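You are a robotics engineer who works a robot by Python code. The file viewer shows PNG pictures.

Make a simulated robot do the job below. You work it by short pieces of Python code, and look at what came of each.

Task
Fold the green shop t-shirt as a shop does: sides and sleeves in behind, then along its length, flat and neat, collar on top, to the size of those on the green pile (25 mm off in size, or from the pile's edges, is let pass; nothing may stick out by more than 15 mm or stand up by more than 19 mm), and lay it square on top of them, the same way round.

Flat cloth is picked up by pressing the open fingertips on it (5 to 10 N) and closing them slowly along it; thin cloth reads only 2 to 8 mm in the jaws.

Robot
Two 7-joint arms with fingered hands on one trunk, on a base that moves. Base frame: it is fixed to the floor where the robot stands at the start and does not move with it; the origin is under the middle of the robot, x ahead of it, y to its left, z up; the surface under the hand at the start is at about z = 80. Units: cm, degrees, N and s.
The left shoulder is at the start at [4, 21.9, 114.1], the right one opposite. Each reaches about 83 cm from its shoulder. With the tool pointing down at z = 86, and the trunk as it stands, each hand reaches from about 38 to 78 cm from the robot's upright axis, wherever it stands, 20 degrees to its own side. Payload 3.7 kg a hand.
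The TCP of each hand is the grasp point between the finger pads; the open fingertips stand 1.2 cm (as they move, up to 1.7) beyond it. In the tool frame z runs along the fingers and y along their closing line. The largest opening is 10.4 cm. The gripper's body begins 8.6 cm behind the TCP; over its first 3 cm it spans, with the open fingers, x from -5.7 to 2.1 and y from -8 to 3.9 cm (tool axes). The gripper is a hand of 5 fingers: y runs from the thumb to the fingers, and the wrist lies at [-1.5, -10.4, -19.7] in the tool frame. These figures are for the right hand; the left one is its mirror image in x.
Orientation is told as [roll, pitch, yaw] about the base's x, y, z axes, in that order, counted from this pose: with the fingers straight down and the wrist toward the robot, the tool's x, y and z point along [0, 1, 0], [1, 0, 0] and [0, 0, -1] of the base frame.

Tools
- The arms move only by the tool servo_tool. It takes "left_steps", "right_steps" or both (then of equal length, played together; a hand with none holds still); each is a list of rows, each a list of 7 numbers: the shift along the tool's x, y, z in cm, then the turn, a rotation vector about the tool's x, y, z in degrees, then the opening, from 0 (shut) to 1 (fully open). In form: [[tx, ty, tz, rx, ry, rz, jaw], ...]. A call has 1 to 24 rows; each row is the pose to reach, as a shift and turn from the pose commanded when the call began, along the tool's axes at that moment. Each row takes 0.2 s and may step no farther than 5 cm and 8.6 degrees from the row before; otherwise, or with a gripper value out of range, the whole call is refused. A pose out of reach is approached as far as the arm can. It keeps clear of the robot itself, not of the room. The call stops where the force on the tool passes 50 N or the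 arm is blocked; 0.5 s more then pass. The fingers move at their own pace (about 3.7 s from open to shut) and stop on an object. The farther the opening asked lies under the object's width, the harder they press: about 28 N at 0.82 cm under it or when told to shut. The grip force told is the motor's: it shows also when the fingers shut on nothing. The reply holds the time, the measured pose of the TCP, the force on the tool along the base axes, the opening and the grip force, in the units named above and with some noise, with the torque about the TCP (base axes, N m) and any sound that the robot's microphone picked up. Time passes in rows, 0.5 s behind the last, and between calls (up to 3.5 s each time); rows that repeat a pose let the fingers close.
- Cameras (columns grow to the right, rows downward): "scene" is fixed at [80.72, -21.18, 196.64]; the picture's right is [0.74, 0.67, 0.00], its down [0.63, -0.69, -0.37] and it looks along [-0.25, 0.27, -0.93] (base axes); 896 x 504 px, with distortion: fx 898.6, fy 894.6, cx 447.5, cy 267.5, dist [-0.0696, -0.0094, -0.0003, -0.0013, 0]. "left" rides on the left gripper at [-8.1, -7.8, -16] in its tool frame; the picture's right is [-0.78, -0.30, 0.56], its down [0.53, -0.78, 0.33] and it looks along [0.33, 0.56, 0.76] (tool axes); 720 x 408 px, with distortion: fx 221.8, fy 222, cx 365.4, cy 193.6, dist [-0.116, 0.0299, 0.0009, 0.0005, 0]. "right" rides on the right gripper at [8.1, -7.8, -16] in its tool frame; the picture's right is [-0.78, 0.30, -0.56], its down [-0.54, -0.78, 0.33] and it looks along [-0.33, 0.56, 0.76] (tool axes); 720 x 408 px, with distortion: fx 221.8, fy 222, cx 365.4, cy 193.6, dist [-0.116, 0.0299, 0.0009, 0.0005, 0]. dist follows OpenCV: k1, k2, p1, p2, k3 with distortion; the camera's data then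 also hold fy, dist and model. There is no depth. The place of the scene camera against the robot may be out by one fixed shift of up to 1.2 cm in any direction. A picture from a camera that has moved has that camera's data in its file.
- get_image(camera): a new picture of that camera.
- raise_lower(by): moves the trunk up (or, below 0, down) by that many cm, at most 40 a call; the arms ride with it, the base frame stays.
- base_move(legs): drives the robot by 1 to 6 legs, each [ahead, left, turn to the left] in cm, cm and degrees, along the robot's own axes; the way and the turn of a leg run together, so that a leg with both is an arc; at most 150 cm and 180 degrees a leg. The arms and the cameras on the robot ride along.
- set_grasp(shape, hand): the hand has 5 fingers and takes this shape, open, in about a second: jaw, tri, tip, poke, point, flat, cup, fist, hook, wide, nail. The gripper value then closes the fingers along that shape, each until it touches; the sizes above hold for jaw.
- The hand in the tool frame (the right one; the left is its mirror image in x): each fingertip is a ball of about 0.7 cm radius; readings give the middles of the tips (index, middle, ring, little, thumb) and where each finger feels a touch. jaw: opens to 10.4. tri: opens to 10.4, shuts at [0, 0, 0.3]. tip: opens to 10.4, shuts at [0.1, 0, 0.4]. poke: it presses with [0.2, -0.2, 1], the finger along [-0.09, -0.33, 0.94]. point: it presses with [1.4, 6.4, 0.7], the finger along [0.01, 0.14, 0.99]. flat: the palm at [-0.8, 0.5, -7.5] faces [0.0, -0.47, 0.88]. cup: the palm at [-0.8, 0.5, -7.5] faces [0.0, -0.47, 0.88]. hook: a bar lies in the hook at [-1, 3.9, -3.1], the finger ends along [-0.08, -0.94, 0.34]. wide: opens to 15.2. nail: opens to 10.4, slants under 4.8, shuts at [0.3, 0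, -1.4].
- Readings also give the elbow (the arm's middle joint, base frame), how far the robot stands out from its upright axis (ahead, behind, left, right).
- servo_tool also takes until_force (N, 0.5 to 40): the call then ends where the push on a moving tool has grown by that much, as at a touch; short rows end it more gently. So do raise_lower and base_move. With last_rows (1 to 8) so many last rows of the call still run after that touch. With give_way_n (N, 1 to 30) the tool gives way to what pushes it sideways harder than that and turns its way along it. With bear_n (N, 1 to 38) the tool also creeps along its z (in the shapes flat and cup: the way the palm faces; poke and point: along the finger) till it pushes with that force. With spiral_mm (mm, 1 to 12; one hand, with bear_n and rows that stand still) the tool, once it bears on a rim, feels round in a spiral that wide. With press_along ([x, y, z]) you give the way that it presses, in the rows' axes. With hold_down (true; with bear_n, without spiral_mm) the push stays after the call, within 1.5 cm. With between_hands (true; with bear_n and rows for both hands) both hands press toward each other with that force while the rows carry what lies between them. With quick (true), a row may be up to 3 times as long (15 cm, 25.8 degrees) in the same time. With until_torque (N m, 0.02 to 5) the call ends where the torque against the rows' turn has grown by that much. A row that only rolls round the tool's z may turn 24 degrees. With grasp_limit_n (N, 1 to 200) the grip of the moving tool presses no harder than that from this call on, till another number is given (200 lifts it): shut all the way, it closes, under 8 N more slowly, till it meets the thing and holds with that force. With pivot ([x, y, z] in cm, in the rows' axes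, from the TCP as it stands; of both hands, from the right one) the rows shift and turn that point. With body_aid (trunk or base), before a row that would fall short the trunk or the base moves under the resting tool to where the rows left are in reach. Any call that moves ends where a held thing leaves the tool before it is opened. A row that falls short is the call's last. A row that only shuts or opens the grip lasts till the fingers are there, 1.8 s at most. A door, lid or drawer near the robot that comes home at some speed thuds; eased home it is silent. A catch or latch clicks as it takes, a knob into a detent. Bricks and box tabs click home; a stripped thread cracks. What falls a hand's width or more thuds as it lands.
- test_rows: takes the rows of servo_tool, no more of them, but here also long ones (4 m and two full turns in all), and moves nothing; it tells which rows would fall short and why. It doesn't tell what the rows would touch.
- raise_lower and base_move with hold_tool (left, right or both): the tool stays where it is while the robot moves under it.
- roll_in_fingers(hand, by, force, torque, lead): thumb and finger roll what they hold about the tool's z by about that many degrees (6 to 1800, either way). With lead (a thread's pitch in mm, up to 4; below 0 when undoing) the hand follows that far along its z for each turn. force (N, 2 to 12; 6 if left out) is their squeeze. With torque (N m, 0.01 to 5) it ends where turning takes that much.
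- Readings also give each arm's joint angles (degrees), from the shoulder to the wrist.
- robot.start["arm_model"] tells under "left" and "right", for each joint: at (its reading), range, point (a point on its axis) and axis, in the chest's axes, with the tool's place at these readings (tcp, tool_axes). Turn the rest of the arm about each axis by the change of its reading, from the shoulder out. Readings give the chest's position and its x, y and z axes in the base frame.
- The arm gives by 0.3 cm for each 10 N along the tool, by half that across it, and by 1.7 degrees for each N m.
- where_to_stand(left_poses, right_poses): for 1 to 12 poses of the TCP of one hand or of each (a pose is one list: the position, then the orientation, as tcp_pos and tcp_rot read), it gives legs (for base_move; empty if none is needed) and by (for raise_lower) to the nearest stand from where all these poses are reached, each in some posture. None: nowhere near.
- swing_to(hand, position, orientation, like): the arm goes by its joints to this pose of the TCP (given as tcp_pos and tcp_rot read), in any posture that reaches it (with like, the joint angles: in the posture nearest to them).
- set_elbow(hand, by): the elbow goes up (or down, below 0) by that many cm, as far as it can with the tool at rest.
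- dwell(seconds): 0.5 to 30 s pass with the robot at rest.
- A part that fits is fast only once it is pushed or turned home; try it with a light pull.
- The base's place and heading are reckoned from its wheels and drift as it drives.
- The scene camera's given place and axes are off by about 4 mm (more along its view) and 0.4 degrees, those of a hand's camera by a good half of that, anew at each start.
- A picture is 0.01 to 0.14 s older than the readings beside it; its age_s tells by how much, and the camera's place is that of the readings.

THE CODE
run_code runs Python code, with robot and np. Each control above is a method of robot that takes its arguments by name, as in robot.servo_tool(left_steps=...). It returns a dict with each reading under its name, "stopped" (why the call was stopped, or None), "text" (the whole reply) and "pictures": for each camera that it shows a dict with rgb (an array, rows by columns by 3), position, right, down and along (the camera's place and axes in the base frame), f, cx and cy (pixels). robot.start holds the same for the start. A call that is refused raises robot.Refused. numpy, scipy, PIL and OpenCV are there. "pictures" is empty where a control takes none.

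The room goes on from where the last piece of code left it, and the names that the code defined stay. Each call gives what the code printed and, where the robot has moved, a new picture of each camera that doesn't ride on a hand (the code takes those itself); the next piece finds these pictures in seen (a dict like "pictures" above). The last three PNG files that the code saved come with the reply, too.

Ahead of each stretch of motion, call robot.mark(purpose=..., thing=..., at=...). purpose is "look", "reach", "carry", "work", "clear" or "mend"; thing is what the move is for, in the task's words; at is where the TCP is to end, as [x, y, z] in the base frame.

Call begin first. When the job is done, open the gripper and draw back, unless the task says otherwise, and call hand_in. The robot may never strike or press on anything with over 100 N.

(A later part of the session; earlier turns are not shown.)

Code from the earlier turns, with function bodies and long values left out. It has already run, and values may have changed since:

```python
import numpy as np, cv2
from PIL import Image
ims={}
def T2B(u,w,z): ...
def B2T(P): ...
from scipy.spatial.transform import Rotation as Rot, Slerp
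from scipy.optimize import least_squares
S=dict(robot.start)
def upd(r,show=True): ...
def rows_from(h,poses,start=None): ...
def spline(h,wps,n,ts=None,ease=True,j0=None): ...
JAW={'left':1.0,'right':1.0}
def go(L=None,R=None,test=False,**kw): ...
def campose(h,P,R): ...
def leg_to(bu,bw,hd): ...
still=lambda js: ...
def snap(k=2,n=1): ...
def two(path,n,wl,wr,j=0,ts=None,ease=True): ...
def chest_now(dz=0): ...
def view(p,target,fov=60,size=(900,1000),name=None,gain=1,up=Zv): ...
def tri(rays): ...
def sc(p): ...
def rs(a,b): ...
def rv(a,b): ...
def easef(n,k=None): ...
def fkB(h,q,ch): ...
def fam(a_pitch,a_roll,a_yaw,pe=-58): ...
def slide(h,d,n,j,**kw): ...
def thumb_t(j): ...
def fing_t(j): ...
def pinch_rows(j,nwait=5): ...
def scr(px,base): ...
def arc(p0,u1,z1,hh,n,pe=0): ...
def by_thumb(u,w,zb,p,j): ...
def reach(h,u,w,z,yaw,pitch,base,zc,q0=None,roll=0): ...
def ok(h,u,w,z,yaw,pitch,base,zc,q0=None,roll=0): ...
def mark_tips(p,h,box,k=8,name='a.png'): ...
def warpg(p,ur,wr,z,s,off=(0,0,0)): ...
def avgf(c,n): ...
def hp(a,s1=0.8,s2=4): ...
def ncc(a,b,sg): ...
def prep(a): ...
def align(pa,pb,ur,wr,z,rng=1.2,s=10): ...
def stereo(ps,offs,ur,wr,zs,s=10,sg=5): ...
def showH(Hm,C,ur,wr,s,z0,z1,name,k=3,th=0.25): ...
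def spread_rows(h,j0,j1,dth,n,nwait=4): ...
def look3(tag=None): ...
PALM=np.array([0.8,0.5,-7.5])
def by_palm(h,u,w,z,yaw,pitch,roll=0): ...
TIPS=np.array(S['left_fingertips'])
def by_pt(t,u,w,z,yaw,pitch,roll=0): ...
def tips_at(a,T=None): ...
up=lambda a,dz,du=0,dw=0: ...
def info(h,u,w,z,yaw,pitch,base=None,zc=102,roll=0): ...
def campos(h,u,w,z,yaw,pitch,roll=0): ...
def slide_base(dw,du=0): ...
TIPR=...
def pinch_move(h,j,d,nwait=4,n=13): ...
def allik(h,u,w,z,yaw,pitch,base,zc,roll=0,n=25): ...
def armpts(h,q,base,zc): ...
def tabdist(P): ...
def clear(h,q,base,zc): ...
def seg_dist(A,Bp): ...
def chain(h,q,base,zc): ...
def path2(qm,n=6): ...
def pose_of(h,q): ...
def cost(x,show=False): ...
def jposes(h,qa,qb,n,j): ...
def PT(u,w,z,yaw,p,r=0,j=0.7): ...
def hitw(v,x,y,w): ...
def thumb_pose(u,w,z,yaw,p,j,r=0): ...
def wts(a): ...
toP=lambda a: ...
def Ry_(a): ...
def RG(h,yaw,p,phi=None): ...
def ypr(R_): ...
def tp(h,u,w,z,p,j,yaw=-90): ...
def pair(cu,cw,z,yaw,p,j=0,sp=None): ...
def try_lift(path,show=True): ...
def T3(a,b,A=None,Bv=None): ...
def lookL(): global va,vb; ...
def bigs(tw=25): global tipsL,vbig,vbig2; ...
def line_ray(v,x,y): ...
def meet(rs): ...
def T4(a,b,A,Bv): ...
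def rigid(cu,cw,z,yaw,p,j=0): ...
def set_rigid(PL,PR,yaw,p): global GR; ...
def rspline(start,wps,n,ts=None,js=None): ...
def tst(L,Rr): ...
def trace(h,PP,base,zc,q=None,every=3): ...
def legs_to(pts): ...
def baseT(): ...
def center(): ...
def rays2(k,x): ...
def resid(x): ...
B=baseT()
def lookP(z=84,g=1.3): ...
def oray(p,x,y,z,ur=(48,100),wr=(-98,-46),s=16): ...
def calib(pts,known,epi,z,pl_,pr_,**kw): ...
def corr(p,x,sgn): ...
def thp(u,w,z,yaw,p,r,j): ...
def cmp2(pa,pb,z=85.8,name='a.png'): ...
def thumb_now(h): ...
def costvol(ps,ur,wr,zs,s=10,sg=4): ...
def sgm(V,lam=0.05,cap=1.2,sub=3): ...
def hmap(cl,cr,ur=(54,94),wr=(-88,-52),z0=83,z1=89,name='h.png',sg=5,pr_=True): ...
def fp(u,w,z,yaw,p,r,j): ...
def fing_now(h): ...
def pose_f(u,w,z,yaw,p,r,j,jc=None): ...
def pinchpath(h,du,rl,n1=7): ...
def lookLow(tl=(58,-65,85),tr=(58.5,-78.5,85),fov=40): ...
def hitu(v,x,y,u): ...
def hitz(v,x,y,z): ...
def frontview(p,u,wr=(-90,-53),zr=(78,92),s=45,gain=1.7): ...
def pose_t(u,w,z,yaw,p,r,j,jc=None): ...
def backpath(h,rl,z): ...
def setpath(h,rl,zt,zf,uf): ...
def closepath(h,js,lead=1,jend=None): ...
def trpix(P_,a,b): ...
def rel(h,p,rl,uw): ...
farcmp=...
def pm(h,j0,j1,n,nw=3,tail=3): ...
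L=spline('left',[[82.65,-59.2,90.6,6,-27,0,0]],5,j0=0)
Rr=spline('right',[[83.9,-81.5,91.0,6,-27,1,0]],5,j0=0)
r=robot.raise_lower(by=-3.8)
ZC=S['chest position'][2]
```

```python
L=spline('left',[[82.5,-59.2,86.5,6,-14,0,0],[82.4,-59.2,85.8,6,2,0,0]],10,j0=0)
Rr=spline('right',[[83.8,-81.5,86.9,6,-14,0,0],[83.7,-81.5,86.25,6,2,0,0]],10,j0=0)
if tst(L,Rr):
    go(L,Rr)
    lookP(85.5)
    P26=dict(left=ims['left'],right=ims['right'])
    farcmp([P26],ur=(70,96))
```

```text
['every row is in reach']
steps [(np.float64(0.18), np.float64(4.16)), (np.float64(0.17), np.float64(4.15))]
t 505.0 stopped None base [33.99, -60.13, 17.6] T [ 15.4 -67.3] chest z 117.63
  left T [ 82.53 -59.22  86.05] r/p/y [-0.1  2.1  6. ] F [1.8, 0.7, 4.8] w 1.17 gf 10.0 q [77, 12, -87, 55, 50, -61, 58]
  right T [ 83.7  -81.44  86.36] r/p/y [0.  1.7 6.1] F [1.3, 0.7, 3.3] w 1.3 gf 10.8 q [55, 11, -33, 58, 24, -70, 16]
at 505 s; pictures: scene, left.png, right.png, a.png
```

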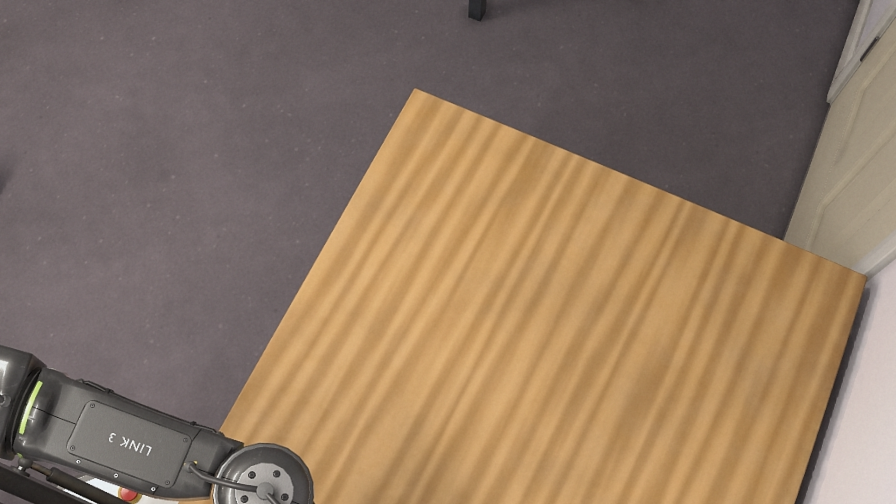

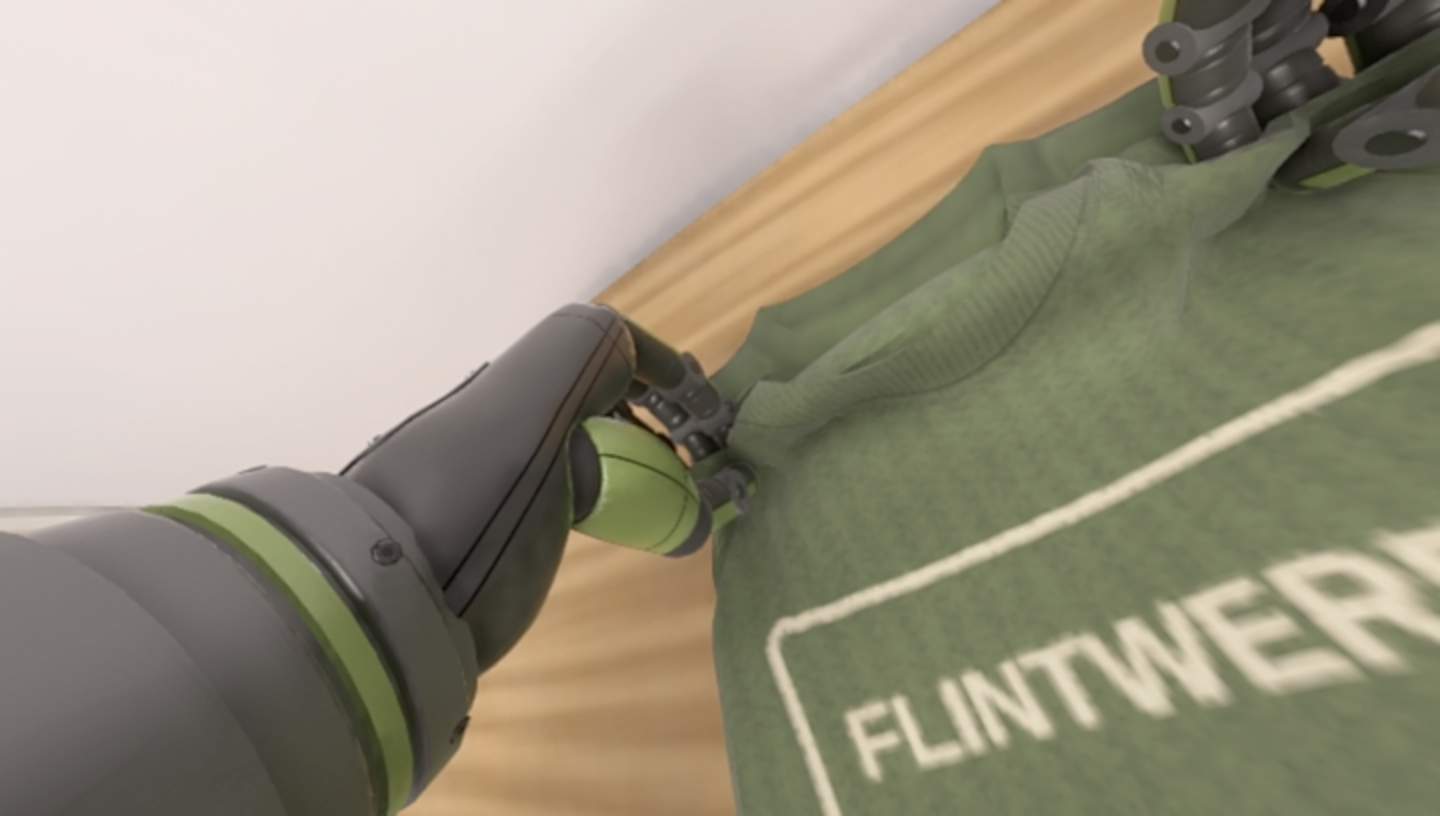

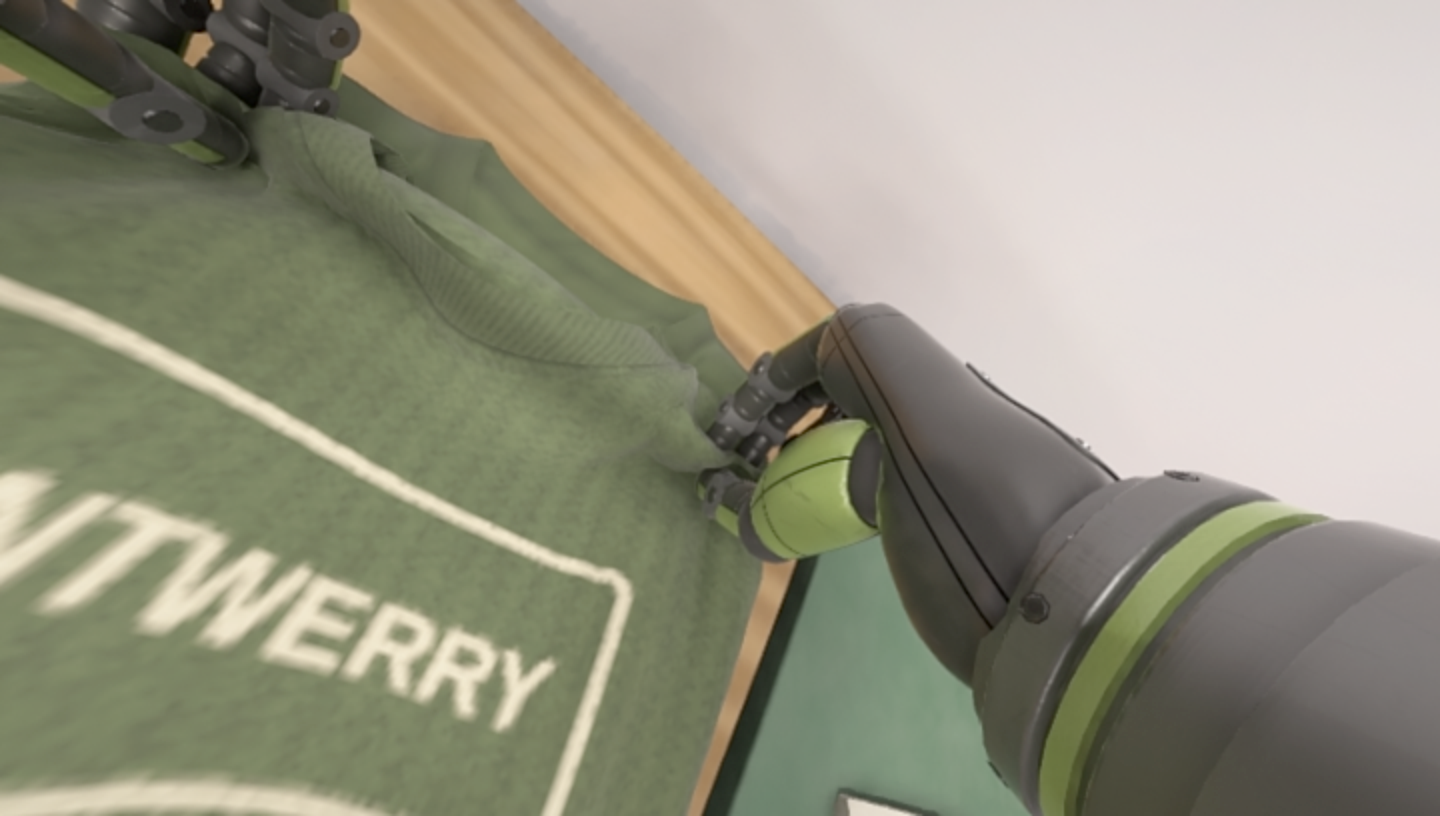

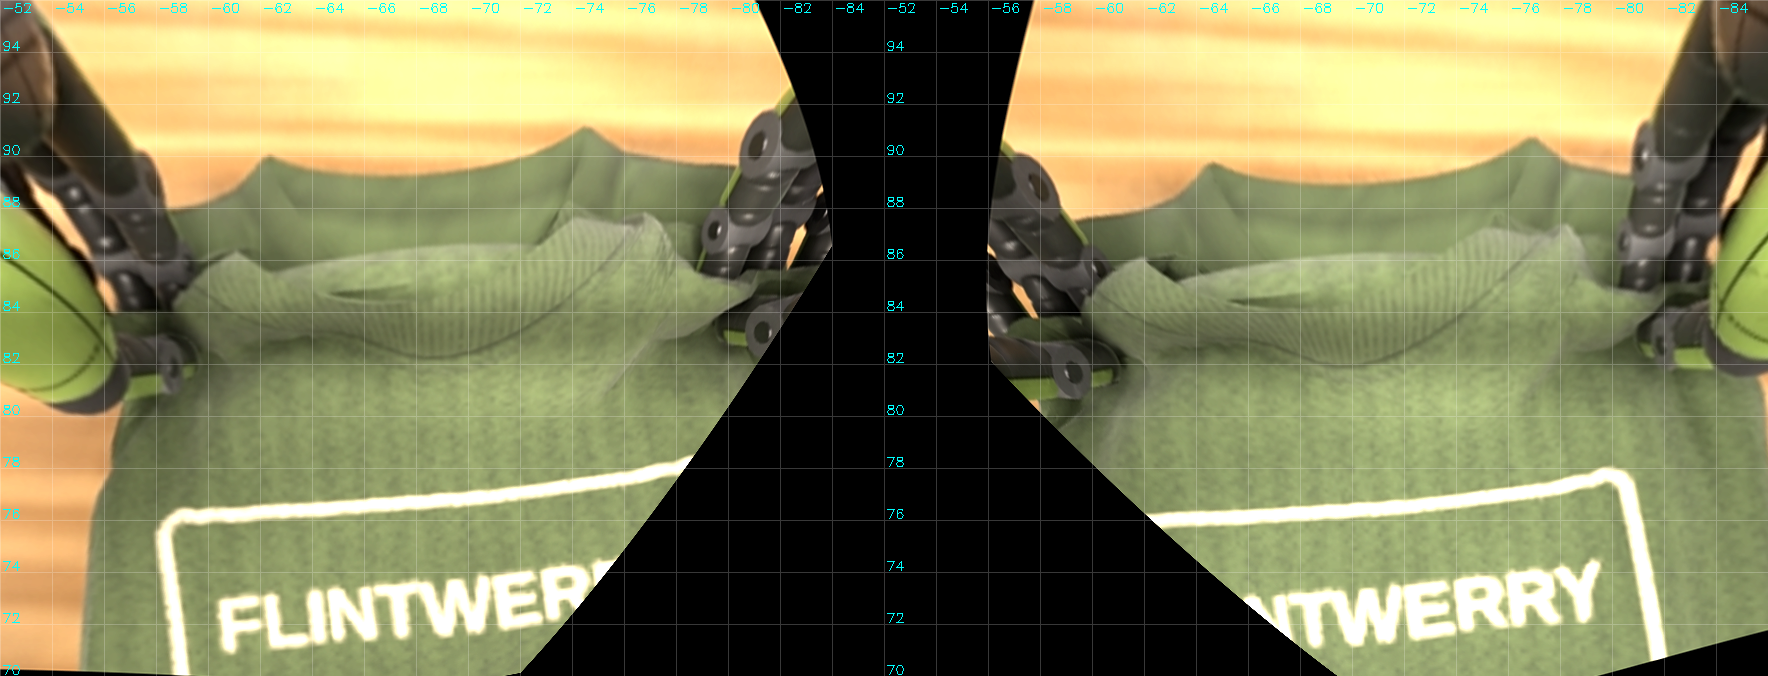

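```python
pl,pr=P26['left'],P26['right']
kw=dict(ur=(70,96),wr=(-86,-52),s=26)
def calib2(pts,known,epi,z,pl_,pr_,ur,wr,s):
    Wd=int(round((wr[1]-wr[0])*s))
    def orr(p,x_,y_):
        P_=T2B(ur[1]-y_/s,wr[1]-(x_%Wd)/s,z);d=P_-p['position'];return d/np.linalg.norm(d)
    def rs(k,x):
        a,b=pts[k];Rc=Rot.from_rotvec(x[:3],degrees=True).as_matrix()
        return [(pl_['position']-x[3:],Rc.T@orr(pl_,*a)),(pr_['position']+x[3:],Rc@orr(pr_,*b))]
    x0=np.array([0.45,0.4,0.62,0.1,0.28,-0.16])
    def res_(x):
        out=list((x[:3]-x0[:3])/0.3)+list((x[3:]-x0[3:])/0.15)
        for k,zz in known.items():
            P_,e=tri(rs(k,x));out+=[(P_[2]-zz)/0.2,e/0.08]
        for k in epi: out.append(tri(rs(k,x))[1]/0.05)
        return np.array(out)
    so=least_squares(res_,x0+1e-3);print(so.x.round(2))
    for k in pts: P_,e=tri(rs(k,so.x));print('  ',k,B2T(P_).round(1),round(e,2))
    return so.x
pts={'pTL':((269,155),(1212,162)),'pTR':((586,126),(1532,138)),'bandL':((238,253),(1144,258)),'slit':((330,294),(1226,301)),'rR':((647,214),(1567,225)),'neck':((440,358),(1355,367))}
x=calib2(pts,{'pTL':83.0,'pTR':82.8},['bandL','slit','rR'],85.5,pl,pr,**kw)
cl,cr=corr(pl,x,-1),corr(pr,x,1)
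Hm,C=hmap(cl,cr,ur=(56,94),pr_=True,sg=7)
```

```text
[ 0.63  0.25  0.81  0.12  0.4  -0.05]
   pTL [ 92.  -62.3  83. ] 0.01
   pTR [ 93.3 -76.5  82.8] 0.04
   bandL [ 85.2 -62.5  87.2] 0.01
   slit [ 83.3 -65.8  87.8] 0.01
   rR [ 87.2 -77.4  86. ] 0.0
   neck [ 81.9 -69.5  85.8] 0.01
       -56   -58   -60   -62   -64   -66   -68   -70   -72   -74   -76   -78   -80   -82   -84
  90     .  82.5  83.3  83.3  83.1  83.3  83.3  83.0  83.0  83.1  83.4  83.6  84.2     .     .
  88     .     .  84.8  88.7  89.3  89.1  88.4  89.1  89.6  89.9  89.6  86.3     .     .     .
  86     .     .  87.2     .  85.5  85.8  86.9  87.2  86.6  87.5  87.2  86.7  87.2  87.0     .
  84     .  86.7  87.0  87.5  87.3  87.2  87.3  87.5  87.5  87.5  87.5  87.5  87.0     .     .
  82     .     .  87.3  86.0  86.3  86.0  85.7  86.7  87.2  87.2  87.3  87.0  86.0  81.0     .
  80     .     .  85.8  86.3  86.3  85.7  85.2  85.2  85.4  85.7  85.7  85.7     .     .     .
  78     .     .  81.0  86.3  85.8  85.2  85.1  85.1  85.2  85.4  85.5  85.7     .     .     .
  76     .     .  81.0  81.3  84.5  84.9  85.1  85.2  85.5  85.5  85.4     .     .     .     .
  74     .     .     .     .     .  84.8  85.2  85.4  85.5  85.5     .     .     .     .     .
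  72     .     .     .     .     .     .  85.2  85.5  85.5     .     .     .     .     .     .
  70     .     .     .     .     .     .     .  81.0     .     .     .     .     .     .     .
  68     .     .     .     .     .     .     .     .     .     .     .     .     .     .     .
  66     .     .     .     .     .     .     .     .     .     .     .     .     .     .     .
  64     .     .     .     .     .     .     .     .     .     .     .     .     .     .     .
  62     .     .     .     .     .     .     .     .     .     .     .     .     .     .     .
  60     .     .     .     .     .     .     .     .     .     .     .     .     .     .     .
  58     .     .     .     .     .     .     .     .     .     .     .     .     .     .     .
at 505 s; pictures: h.png
```

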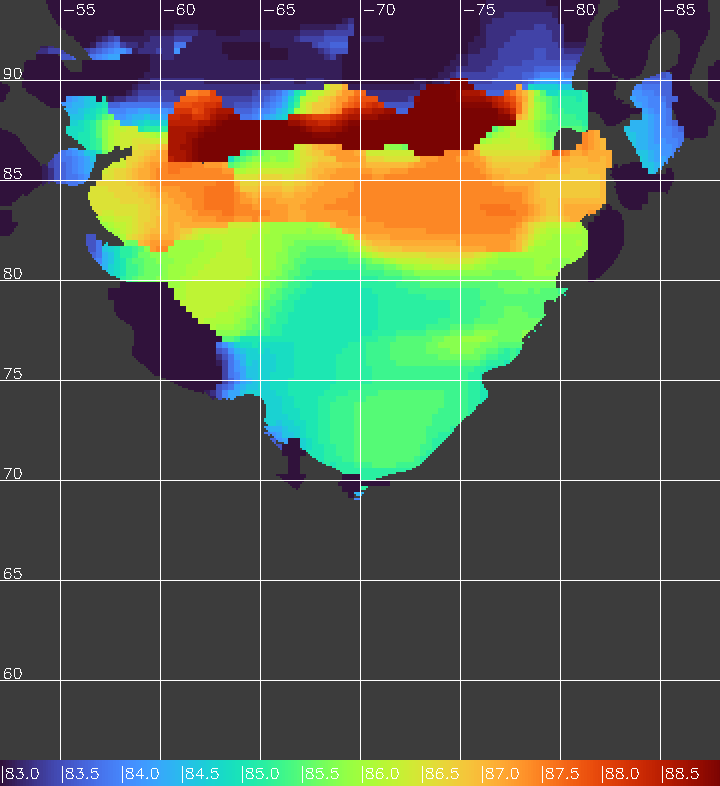

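```python
def openpath(h,u0,w0,zt,n=14):
    out=[]
    js=np.linspace(0.115,0.54,n+1)[1:]
    for i,j in enumerate(js):
        x=(i+1)/n
        out.append(pose_t(u0,w0,zt,6,2+3*x,0,j,js[min(i+1,n-1)]))
    return out
JAW['left']=JAW['right']=0.115
tl,tr=thumb_now('left'),thumb_now('right');print(tl,tr)
L=openpath('left',tl[0],tl[1],85.6);Rr=openpath('right',tr[0],tr[1],85.95)
print(B2T(L[-1][0]),B2T(L[-1][0]+L[-1][1]@fing_t(0.54)))
trace('left',L,B,ZC,every=7);trace('right',Rr,B,ZC,every=7)
if tst(L,Rr):
    robot.mark(purpose='work',thing='spread the shoulders of the green t-shirt',at=[float(x) for x in L[-1][0]])
    go(L,Rr)
    print([l for l in S['text'].split('\n') if 'finger' in l or 'touch' in l])
    lookP(85.5)
    P27=dict(left=ims['left'],right=ims['right'])
    farcmp([P27],ur=(70,96))
```

```text
[ 81.18847641 -59.35821189  85.82936676] [ 82.36088147 -81.58045455  86.12993835]
[ 84.71017345 -58.98806662  85.56122564] [ 88.12425916 -58.62923175  84.85935862]
    left [ 84. -59.  86.] [ 76   8 -86  46  53 -59  52] 0.0 [ 50. -43. 110.] d 58 cl 21.1
    left [ 85. -59.  86.] [ 77   3 -85  36  56 -58  46] 0.0 [ 50. -45. 111.] d 59 cl 21.1
    right [ 85. -81.  86.] [ 59   9 -33  49  24 -68  14] 0.0 [ 48. -92. 103.] d 57 cl 21.4
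    right [ 86. -81.  86.] [ 63   6 -32  40  25 -65  11] 0.0 [ 49. -91. 105.] d 59 cl 21.4
['every row is in reach']
steps [(np.float64(0.29), np.float64(0.21)), (np.float64(0.25), np.float64(0.52))]
t 508.2 stopped None base [33.99, -60.13, 17.6] T [ 15.4 -67.3] chest z 117.63
  left T [ 84.65 -59.07  85.66] r/p/y [-0.3  4.8  5.8] F [-0.9, -0.3, 8.3] w 5.12 gf 6.2 q [77, 5, -85, 39, 56, -58, 47]
  right T [ 85.83 -81.23  85.83] r/p/y [-0.1  5.4  5.9] F [-0.5, -0.8, 1.4] w 5.77 gf 0.1 q [63, 5, -32, 40, 25, -66, 11]
['left_fingertips: [[-0.63, 3.23, 0.36], [1.1, 3.37, 0.32], [2.75, 3.03, 0.07], [4.21, 3.32, -1.15], [-0.03, -3.11, 0.27]]', 'right_fingertips: [[0.61, 3.45, 0.38], [-1.14, 3.5, 0.44], [-2.77, 3.55, 0.02], [-4.31, 3.77, -1.23], [-0.04, -3.81, 0.39]]']
at 509 s; pictures: scene, left.png, right.png, a.png
```

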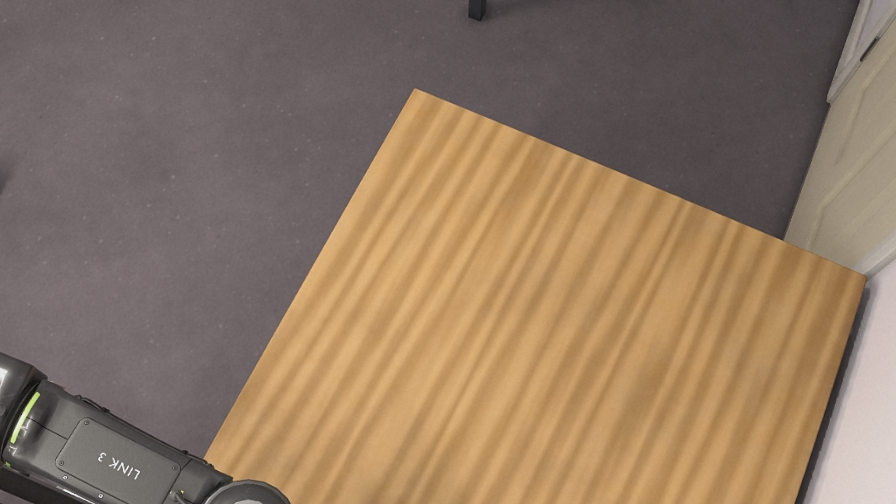

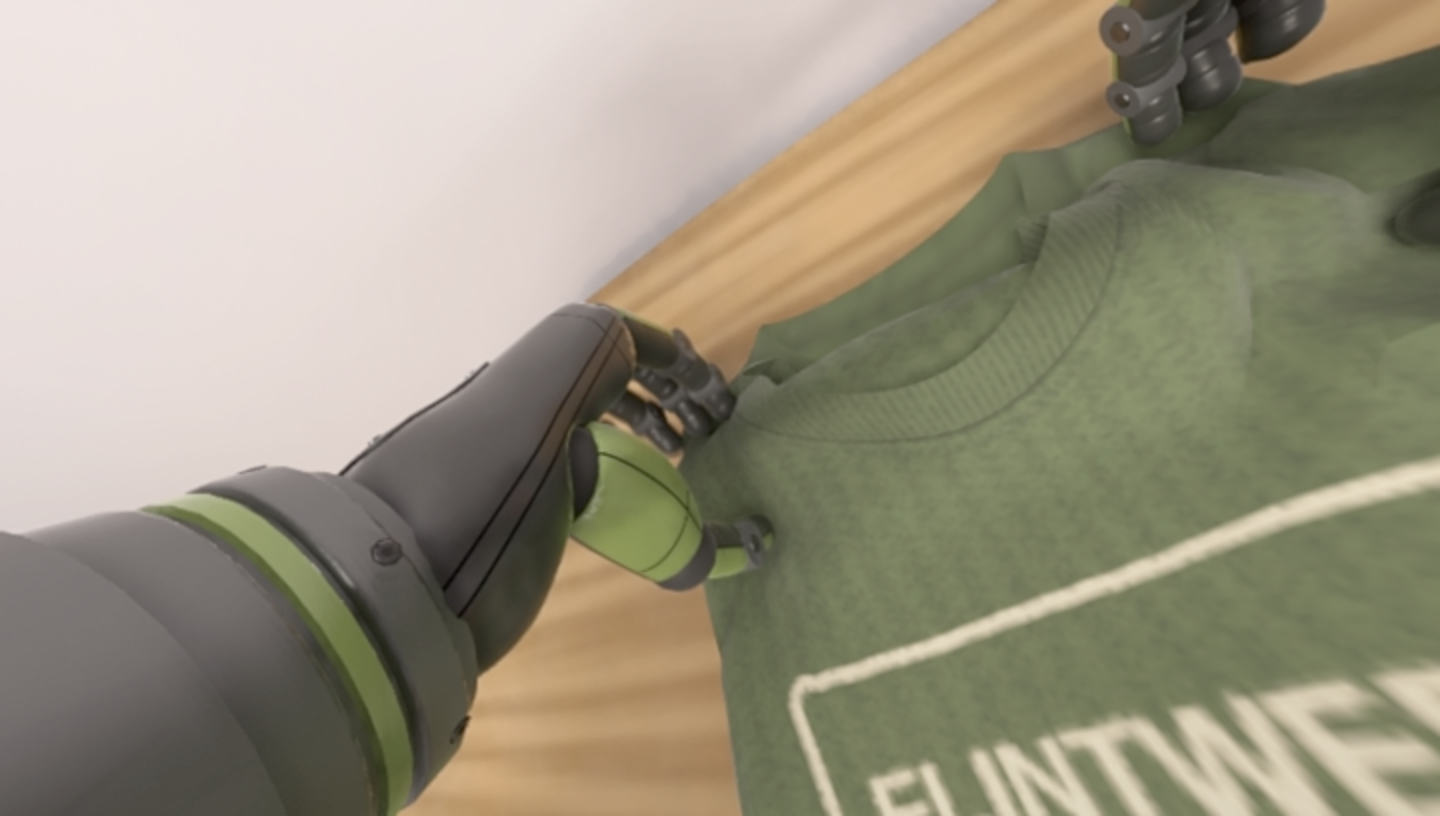

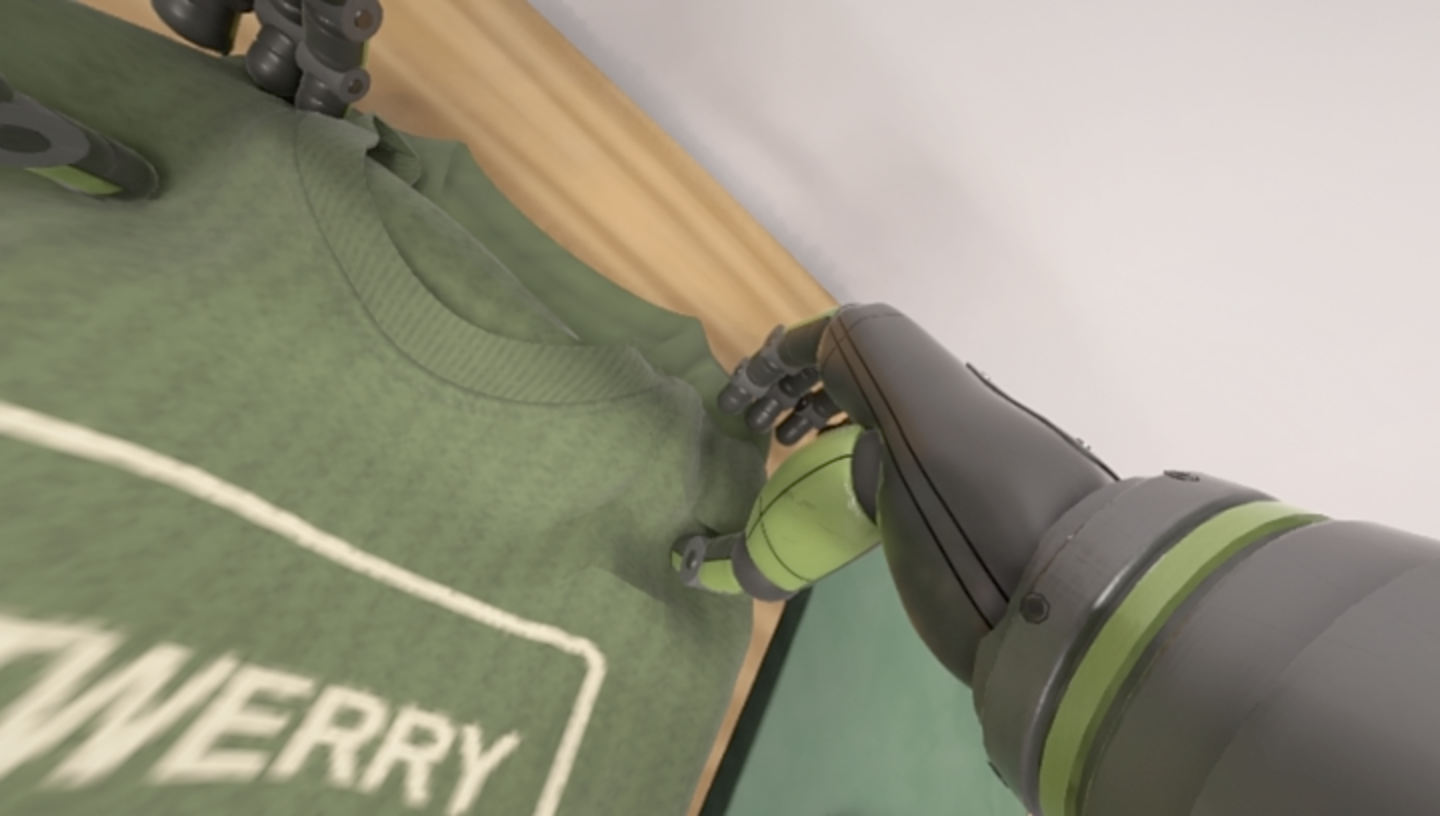

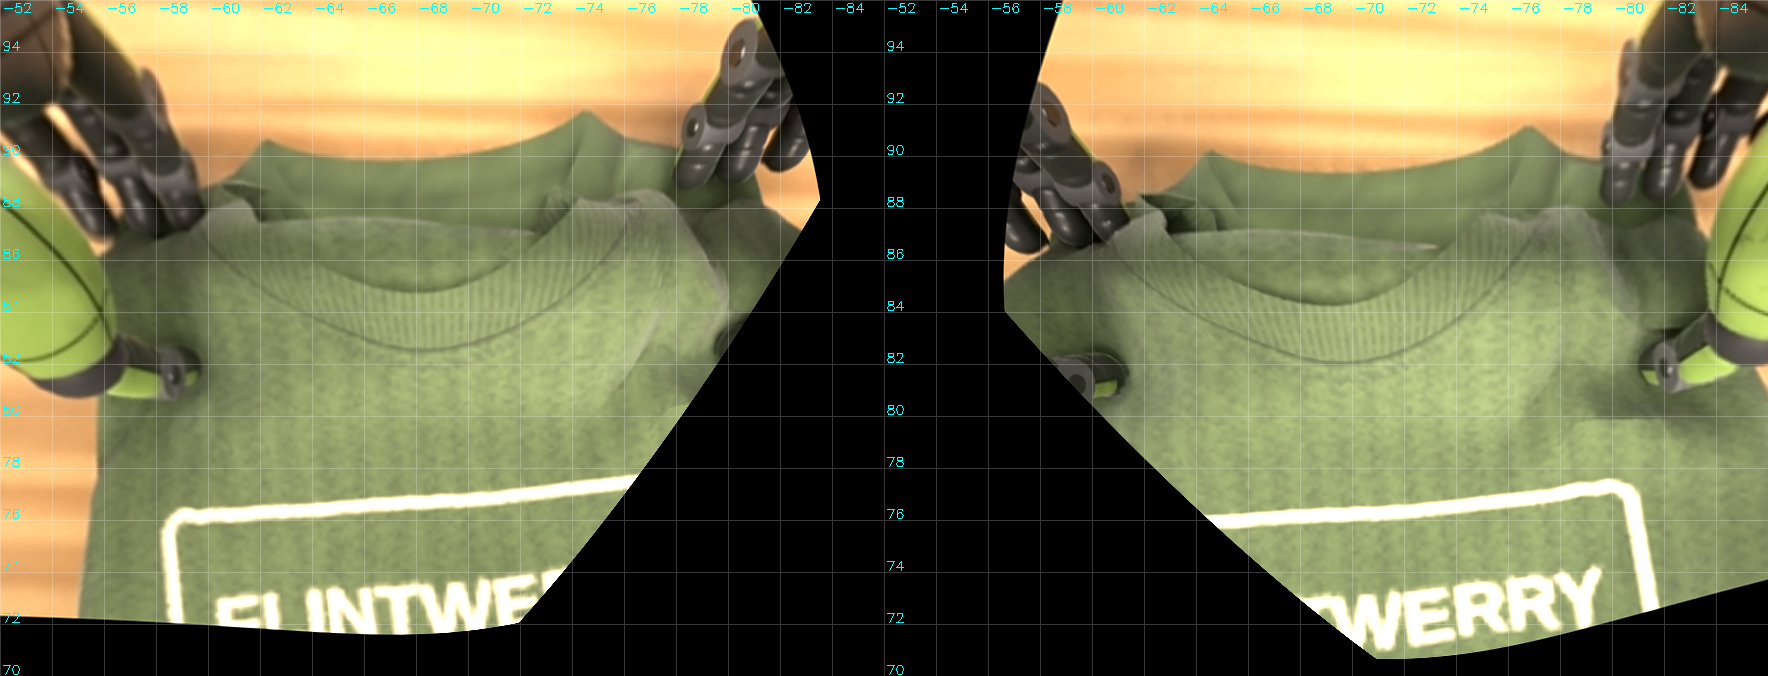

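```python
pl,pr=avgf('left',14),avgf('right',14)
a=view(pr,T2B(87.5,-61,85.5),fov=30,size=(900,700),gain=1.7)['rgb'];b=view(pl,T2B(87.5,-78,85.5),fov=36,size=(900,700),gain=1.7)['rgb']
c=view(pl,T2B(87.5,-60,85.5),fov=30,size=(900,700),gain=1.7)['rgb'];d=view(pr,T2B(87,-79,85.5),fov=36,size=(900,700),gain=1.7)['rgb']
Image.fromarray(np.vstack([np.hstack([a,b]),np.hstack([c,d])])).save('left.png')
pts={'pTL':((268,140),(1210,150)),'pTR':((586,110),(1529,125)),'pt':((224,184),(1137,195)),'bandL':((244,199),(1160,210)),'bandR':((580,198),(1487,213)),'rR':((655,190),(1570,206)),'vR':((535,236),(1437,250)),'neck':((425,351),(1350,362))}
x=calib2(pts,{'pTL':83.0,'pTR':82.8},['bandL','bandR','vR'],85.5,pl,pr,**kw)
cl,cr=corr(pl,x,-1),corr(pr,x,1)
Hm,C=hmap(cl,cr,ur=(56,94),pr_=True,sg=7)
```

```text
[ 0.68  0.21  0.75  0.14  0.41 -0.  ]
   pTL [ 92.1 -62.3  83. ] 0.01
   pTR [ 93.5 -76.5  82.8] 0.03
   pt [ 88.  -61.8  86.7] 0.01
   bandL [ 87.7 -62.3  86.2] 0.01
   bandR [ 87.3 -74.4  86.9] 0.0
   rR [ 88.  -77.5  86.2] 0.01
   vR [ 85.8 -72.7  87.2] 0.01
   neck [ 82.5 -69.   84.4] 0.02
       -56   -58   -60   -62   -64   -66   -68   -70   -72   -74   -76   -78   -80   -82   -84
  90     .     .  86.6  86.7  83.4  83.6  86.6  87.3  87.6  88.8  88.7  83.7  86.3  86.0     .
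  88     .  86.0  86.0  86.3  84.6  85.4  86.7  86.9  85.5     .  85.7  85.8  85.5  85.1  85.5
  86     .  85.7  86.0  86.7  86.9  86.9  86.9  86.9  87.0  87.5  87.3  86.7  86.3     .     .
  84     .  85.8  86.0  86.7  86.9  86.9  86.9  86.7  86.9  87.3  87.3  87.3  86.7     .     .
  82     .     .  85.2  85.8  86.1  86.1  85.7  85.7  85.8  86.4  86.4  86.1     .     .     .
  80     .     .     .  85.8  86.1  85.7  85.2  85.2  85.2  85.5  85.7     .     .     .     .
  78     .     .     .     .  85.5  85.2  85.1  85.1  85.1  85.1  85.2     .     .     .     .
  76     .     .     .  81.0  81.0  82.7  84.6  85.1  85.1  84.9  82.7     .     .     .     .
  74     .     .     .     .  81.0  81.0  84.6  85.2  85.4     .     .     .     .     .     .
  72     .     .     .     .     .     .  81.2  81.0  82.7     .     .     .     .     .     .
  70     .     .     .     .     .     .     .     .     .     .     .     .     .     .     .
  68     .     .     .     .     .     .     .     .     .     .     .     .     .     .     .
  66     .     .     .     .     .     .     .     .     .     .     .     .     .     .     .
  64     .     .     .     .     .     .     .     .     .     .     .     .     .     .     .
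  62     .     .     .     .     .     .     .     .     .     .     .     .     .     .     .
  60     .     .     .     .     .     .     .     .     .     .     .     .     .     .     .
  58     .     .     .     .     .     .     .     .     .     .     .     .     .     .     .
at 509 s; pictures: left.png, h.png
```

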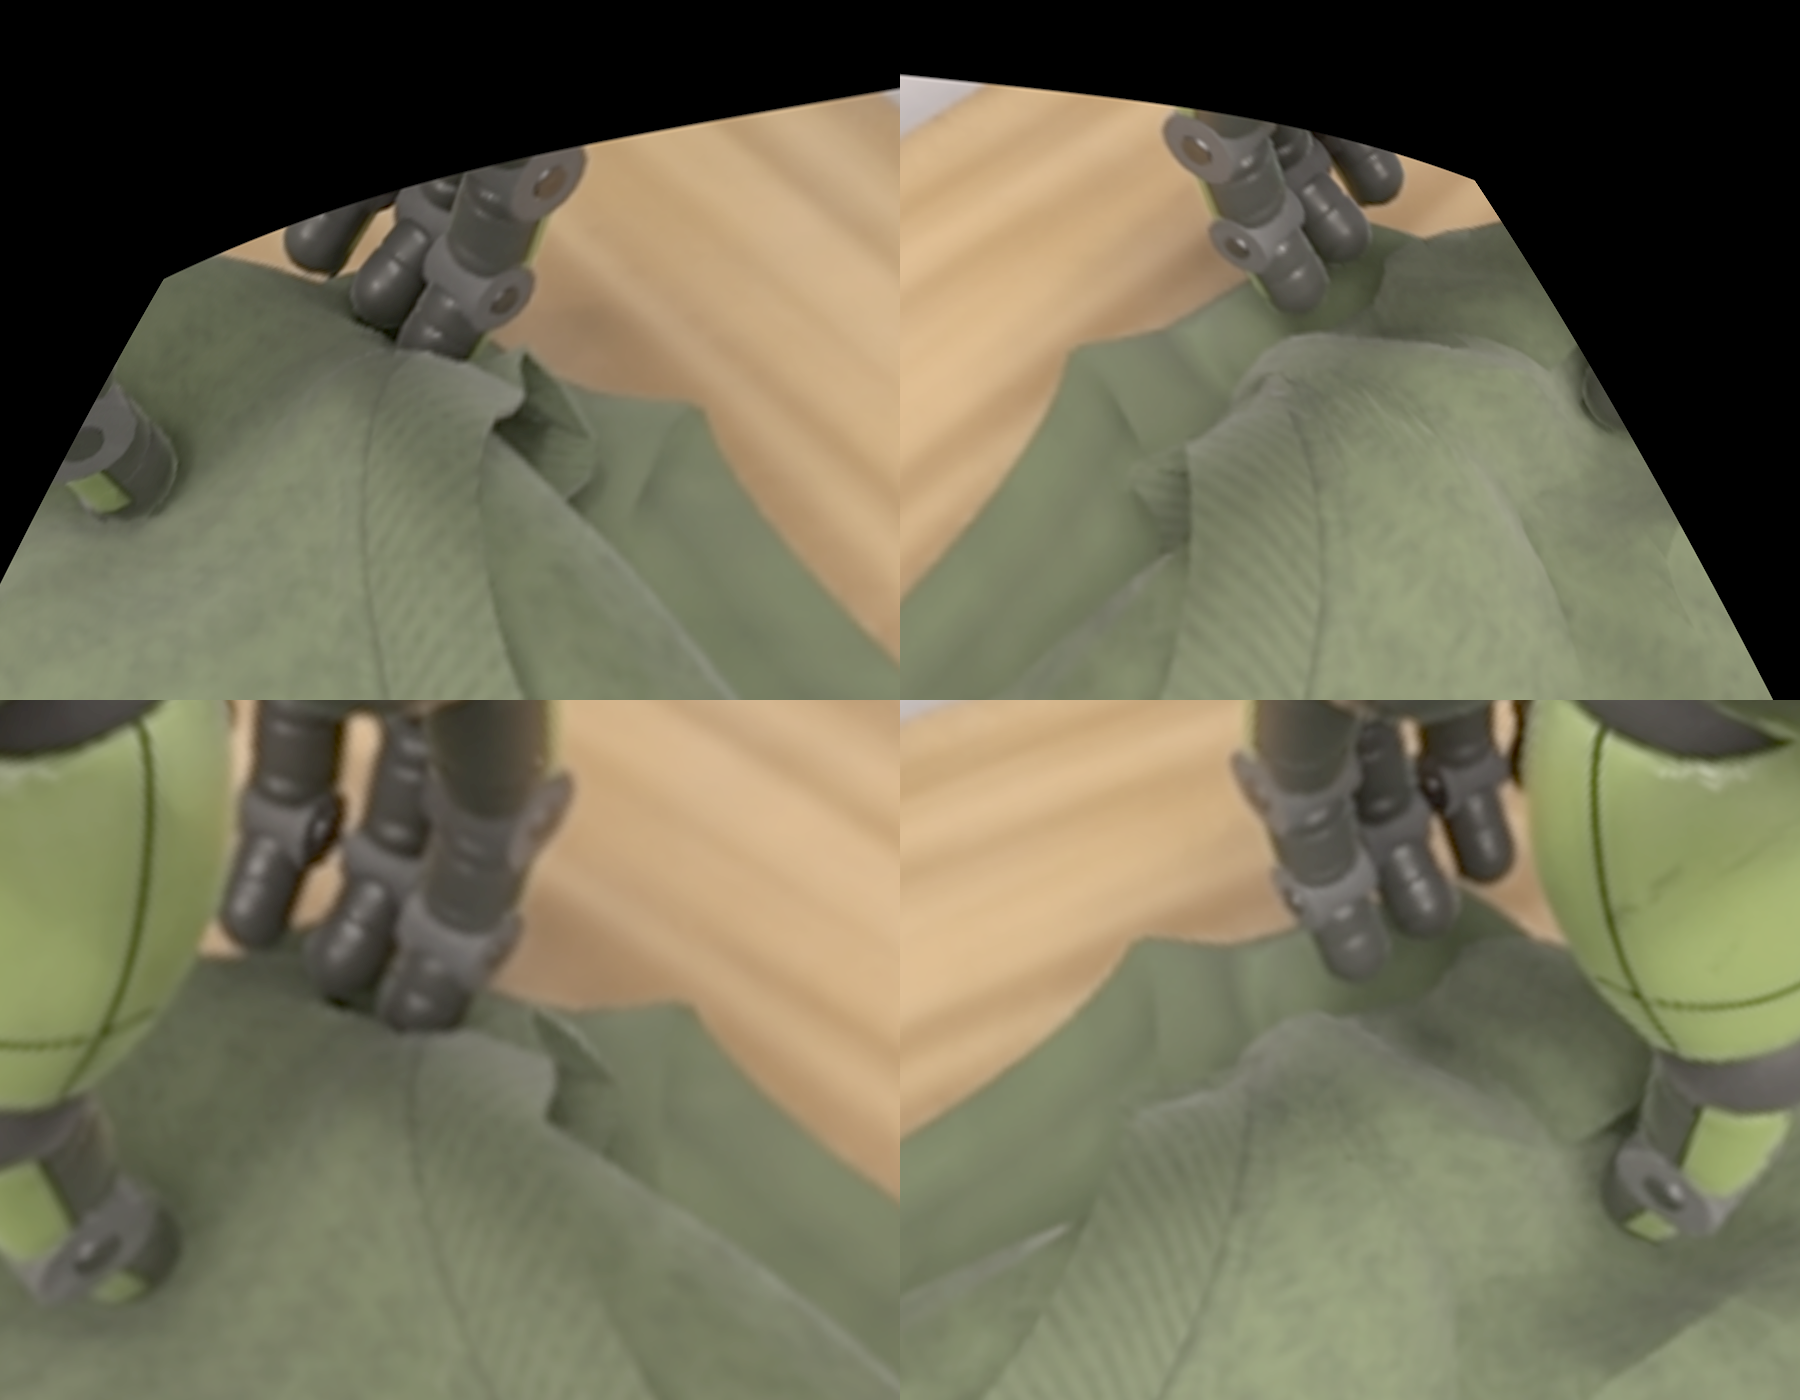

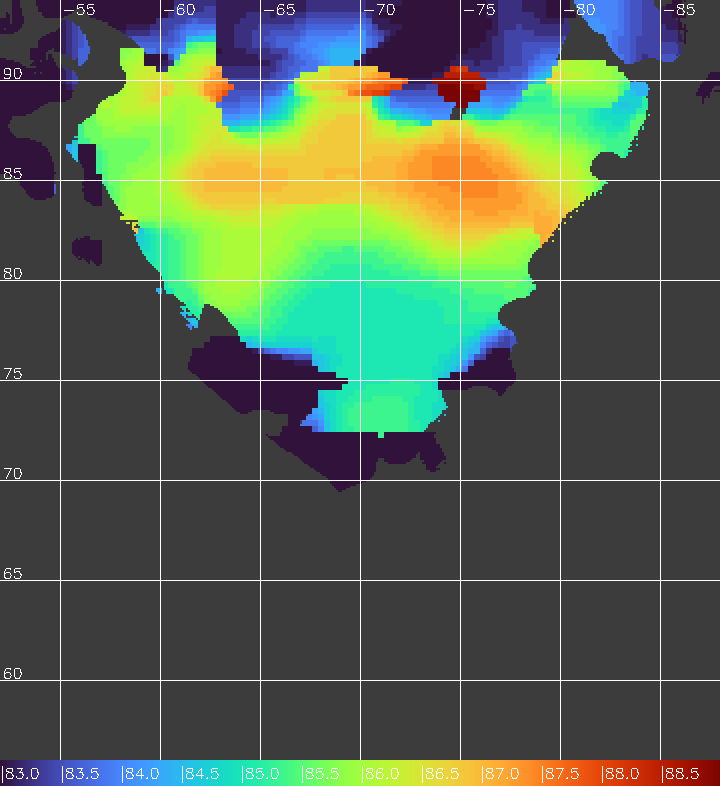

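```python
f=fing_now('right');print(f)
Rr=spline('right',[fp(89.2,-80.7,87.2,6,4,3,0.56),fp(89.5,-77.3,87.0,6,3,10,0.72),fp(88.9,-77.0,86.2,6,4,10,0.75),fp(86.8,-77.2,86.5,6,5,10,0.75),fp(84.8,-77.4,86.7,6,6,10,0.75)],20,ts=[0.17,0.42,0.55,0.78,1])
print(campos('right',*fp(88.9,-77.0,86.2,6,4,10,0.75)[:6]),B2T(P27['left']['position']))
trace('right',Rr,B,ZC,every=5)
t=robot.test_rows(right_steps=rows_from('right',Rr))['text'];print(t[:300])
if t.startswith('every row'):
    robot.mark(purpose='mend',thing='rolled-under collar of the green t-shirt',at=[float(x) for x in Rr[-1][0]])
    go(None,Rr)
    lookP(85.5)
    P28=dict(left=ims['left'],right=ims['right'])
    farcmp([P27,P28],ur=(74,94))
```

```text
[ 89.24161639 -80.87478598  85.10418478]
[ 77.31706712 -73.06005003 104.57699286] [ 79.13405762 -67.60529435 102.3       ]
    right [ 86. -81.  88.] [ 61   8 -30  46  28 -68  12] 0.0 [ 49. -92. 104.] d 58 cl 23.1
    right [ 85. -78.  87.] [ 59   6 -28  48  29 -67  15] 0.0 [ 48. -91. 103.] d 57 cl 22.0
    right [ 82. -78.  87.] [ 55   9 -28  58  29 -73  18] 0.0 [ 47. -93. 101.] d 55 cl 20.7
    right [ 80. -78.  88.] [ 52  10 -28  65  29 -77  20] 0.0 [ 46. -93. 100.] d 54 cl 19.7
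every row is in reach
right fingertips at the last pose, as now bent (base frame): [[102.2, -49.9, 86.9], [102.8, -51.4, 86.6], [103.5, -53.0, 86.7], [104.5, -54.4, 87.5], [95.8, -53.2, 87.6]]
steps [(np.float64(1.07), np.float64(2.14))]
t 512.8 stopped None base [33.99, -60.13, 17.6] T [ 15.4 -67.3] chest z 117.58
  left T [ 84.7  -59.1   85.66] r/p/y [-0.3  5.   5.8] F [0.9, -0.1, 7.1] w 4.5 gf 0.1 q [77, 5, -84, 39, 56, -58, 47]
  right T [ 80.34 -77.96  87.54] r/p/y [10.3  5.6  6. ] F [0.5, 0.1, 0.2] w 7.83 gf 0.1 q [52, 11, -30, 66, 30, -76, 21]
at 513 s; pictures: scene, left.png, right.png, a.png
```

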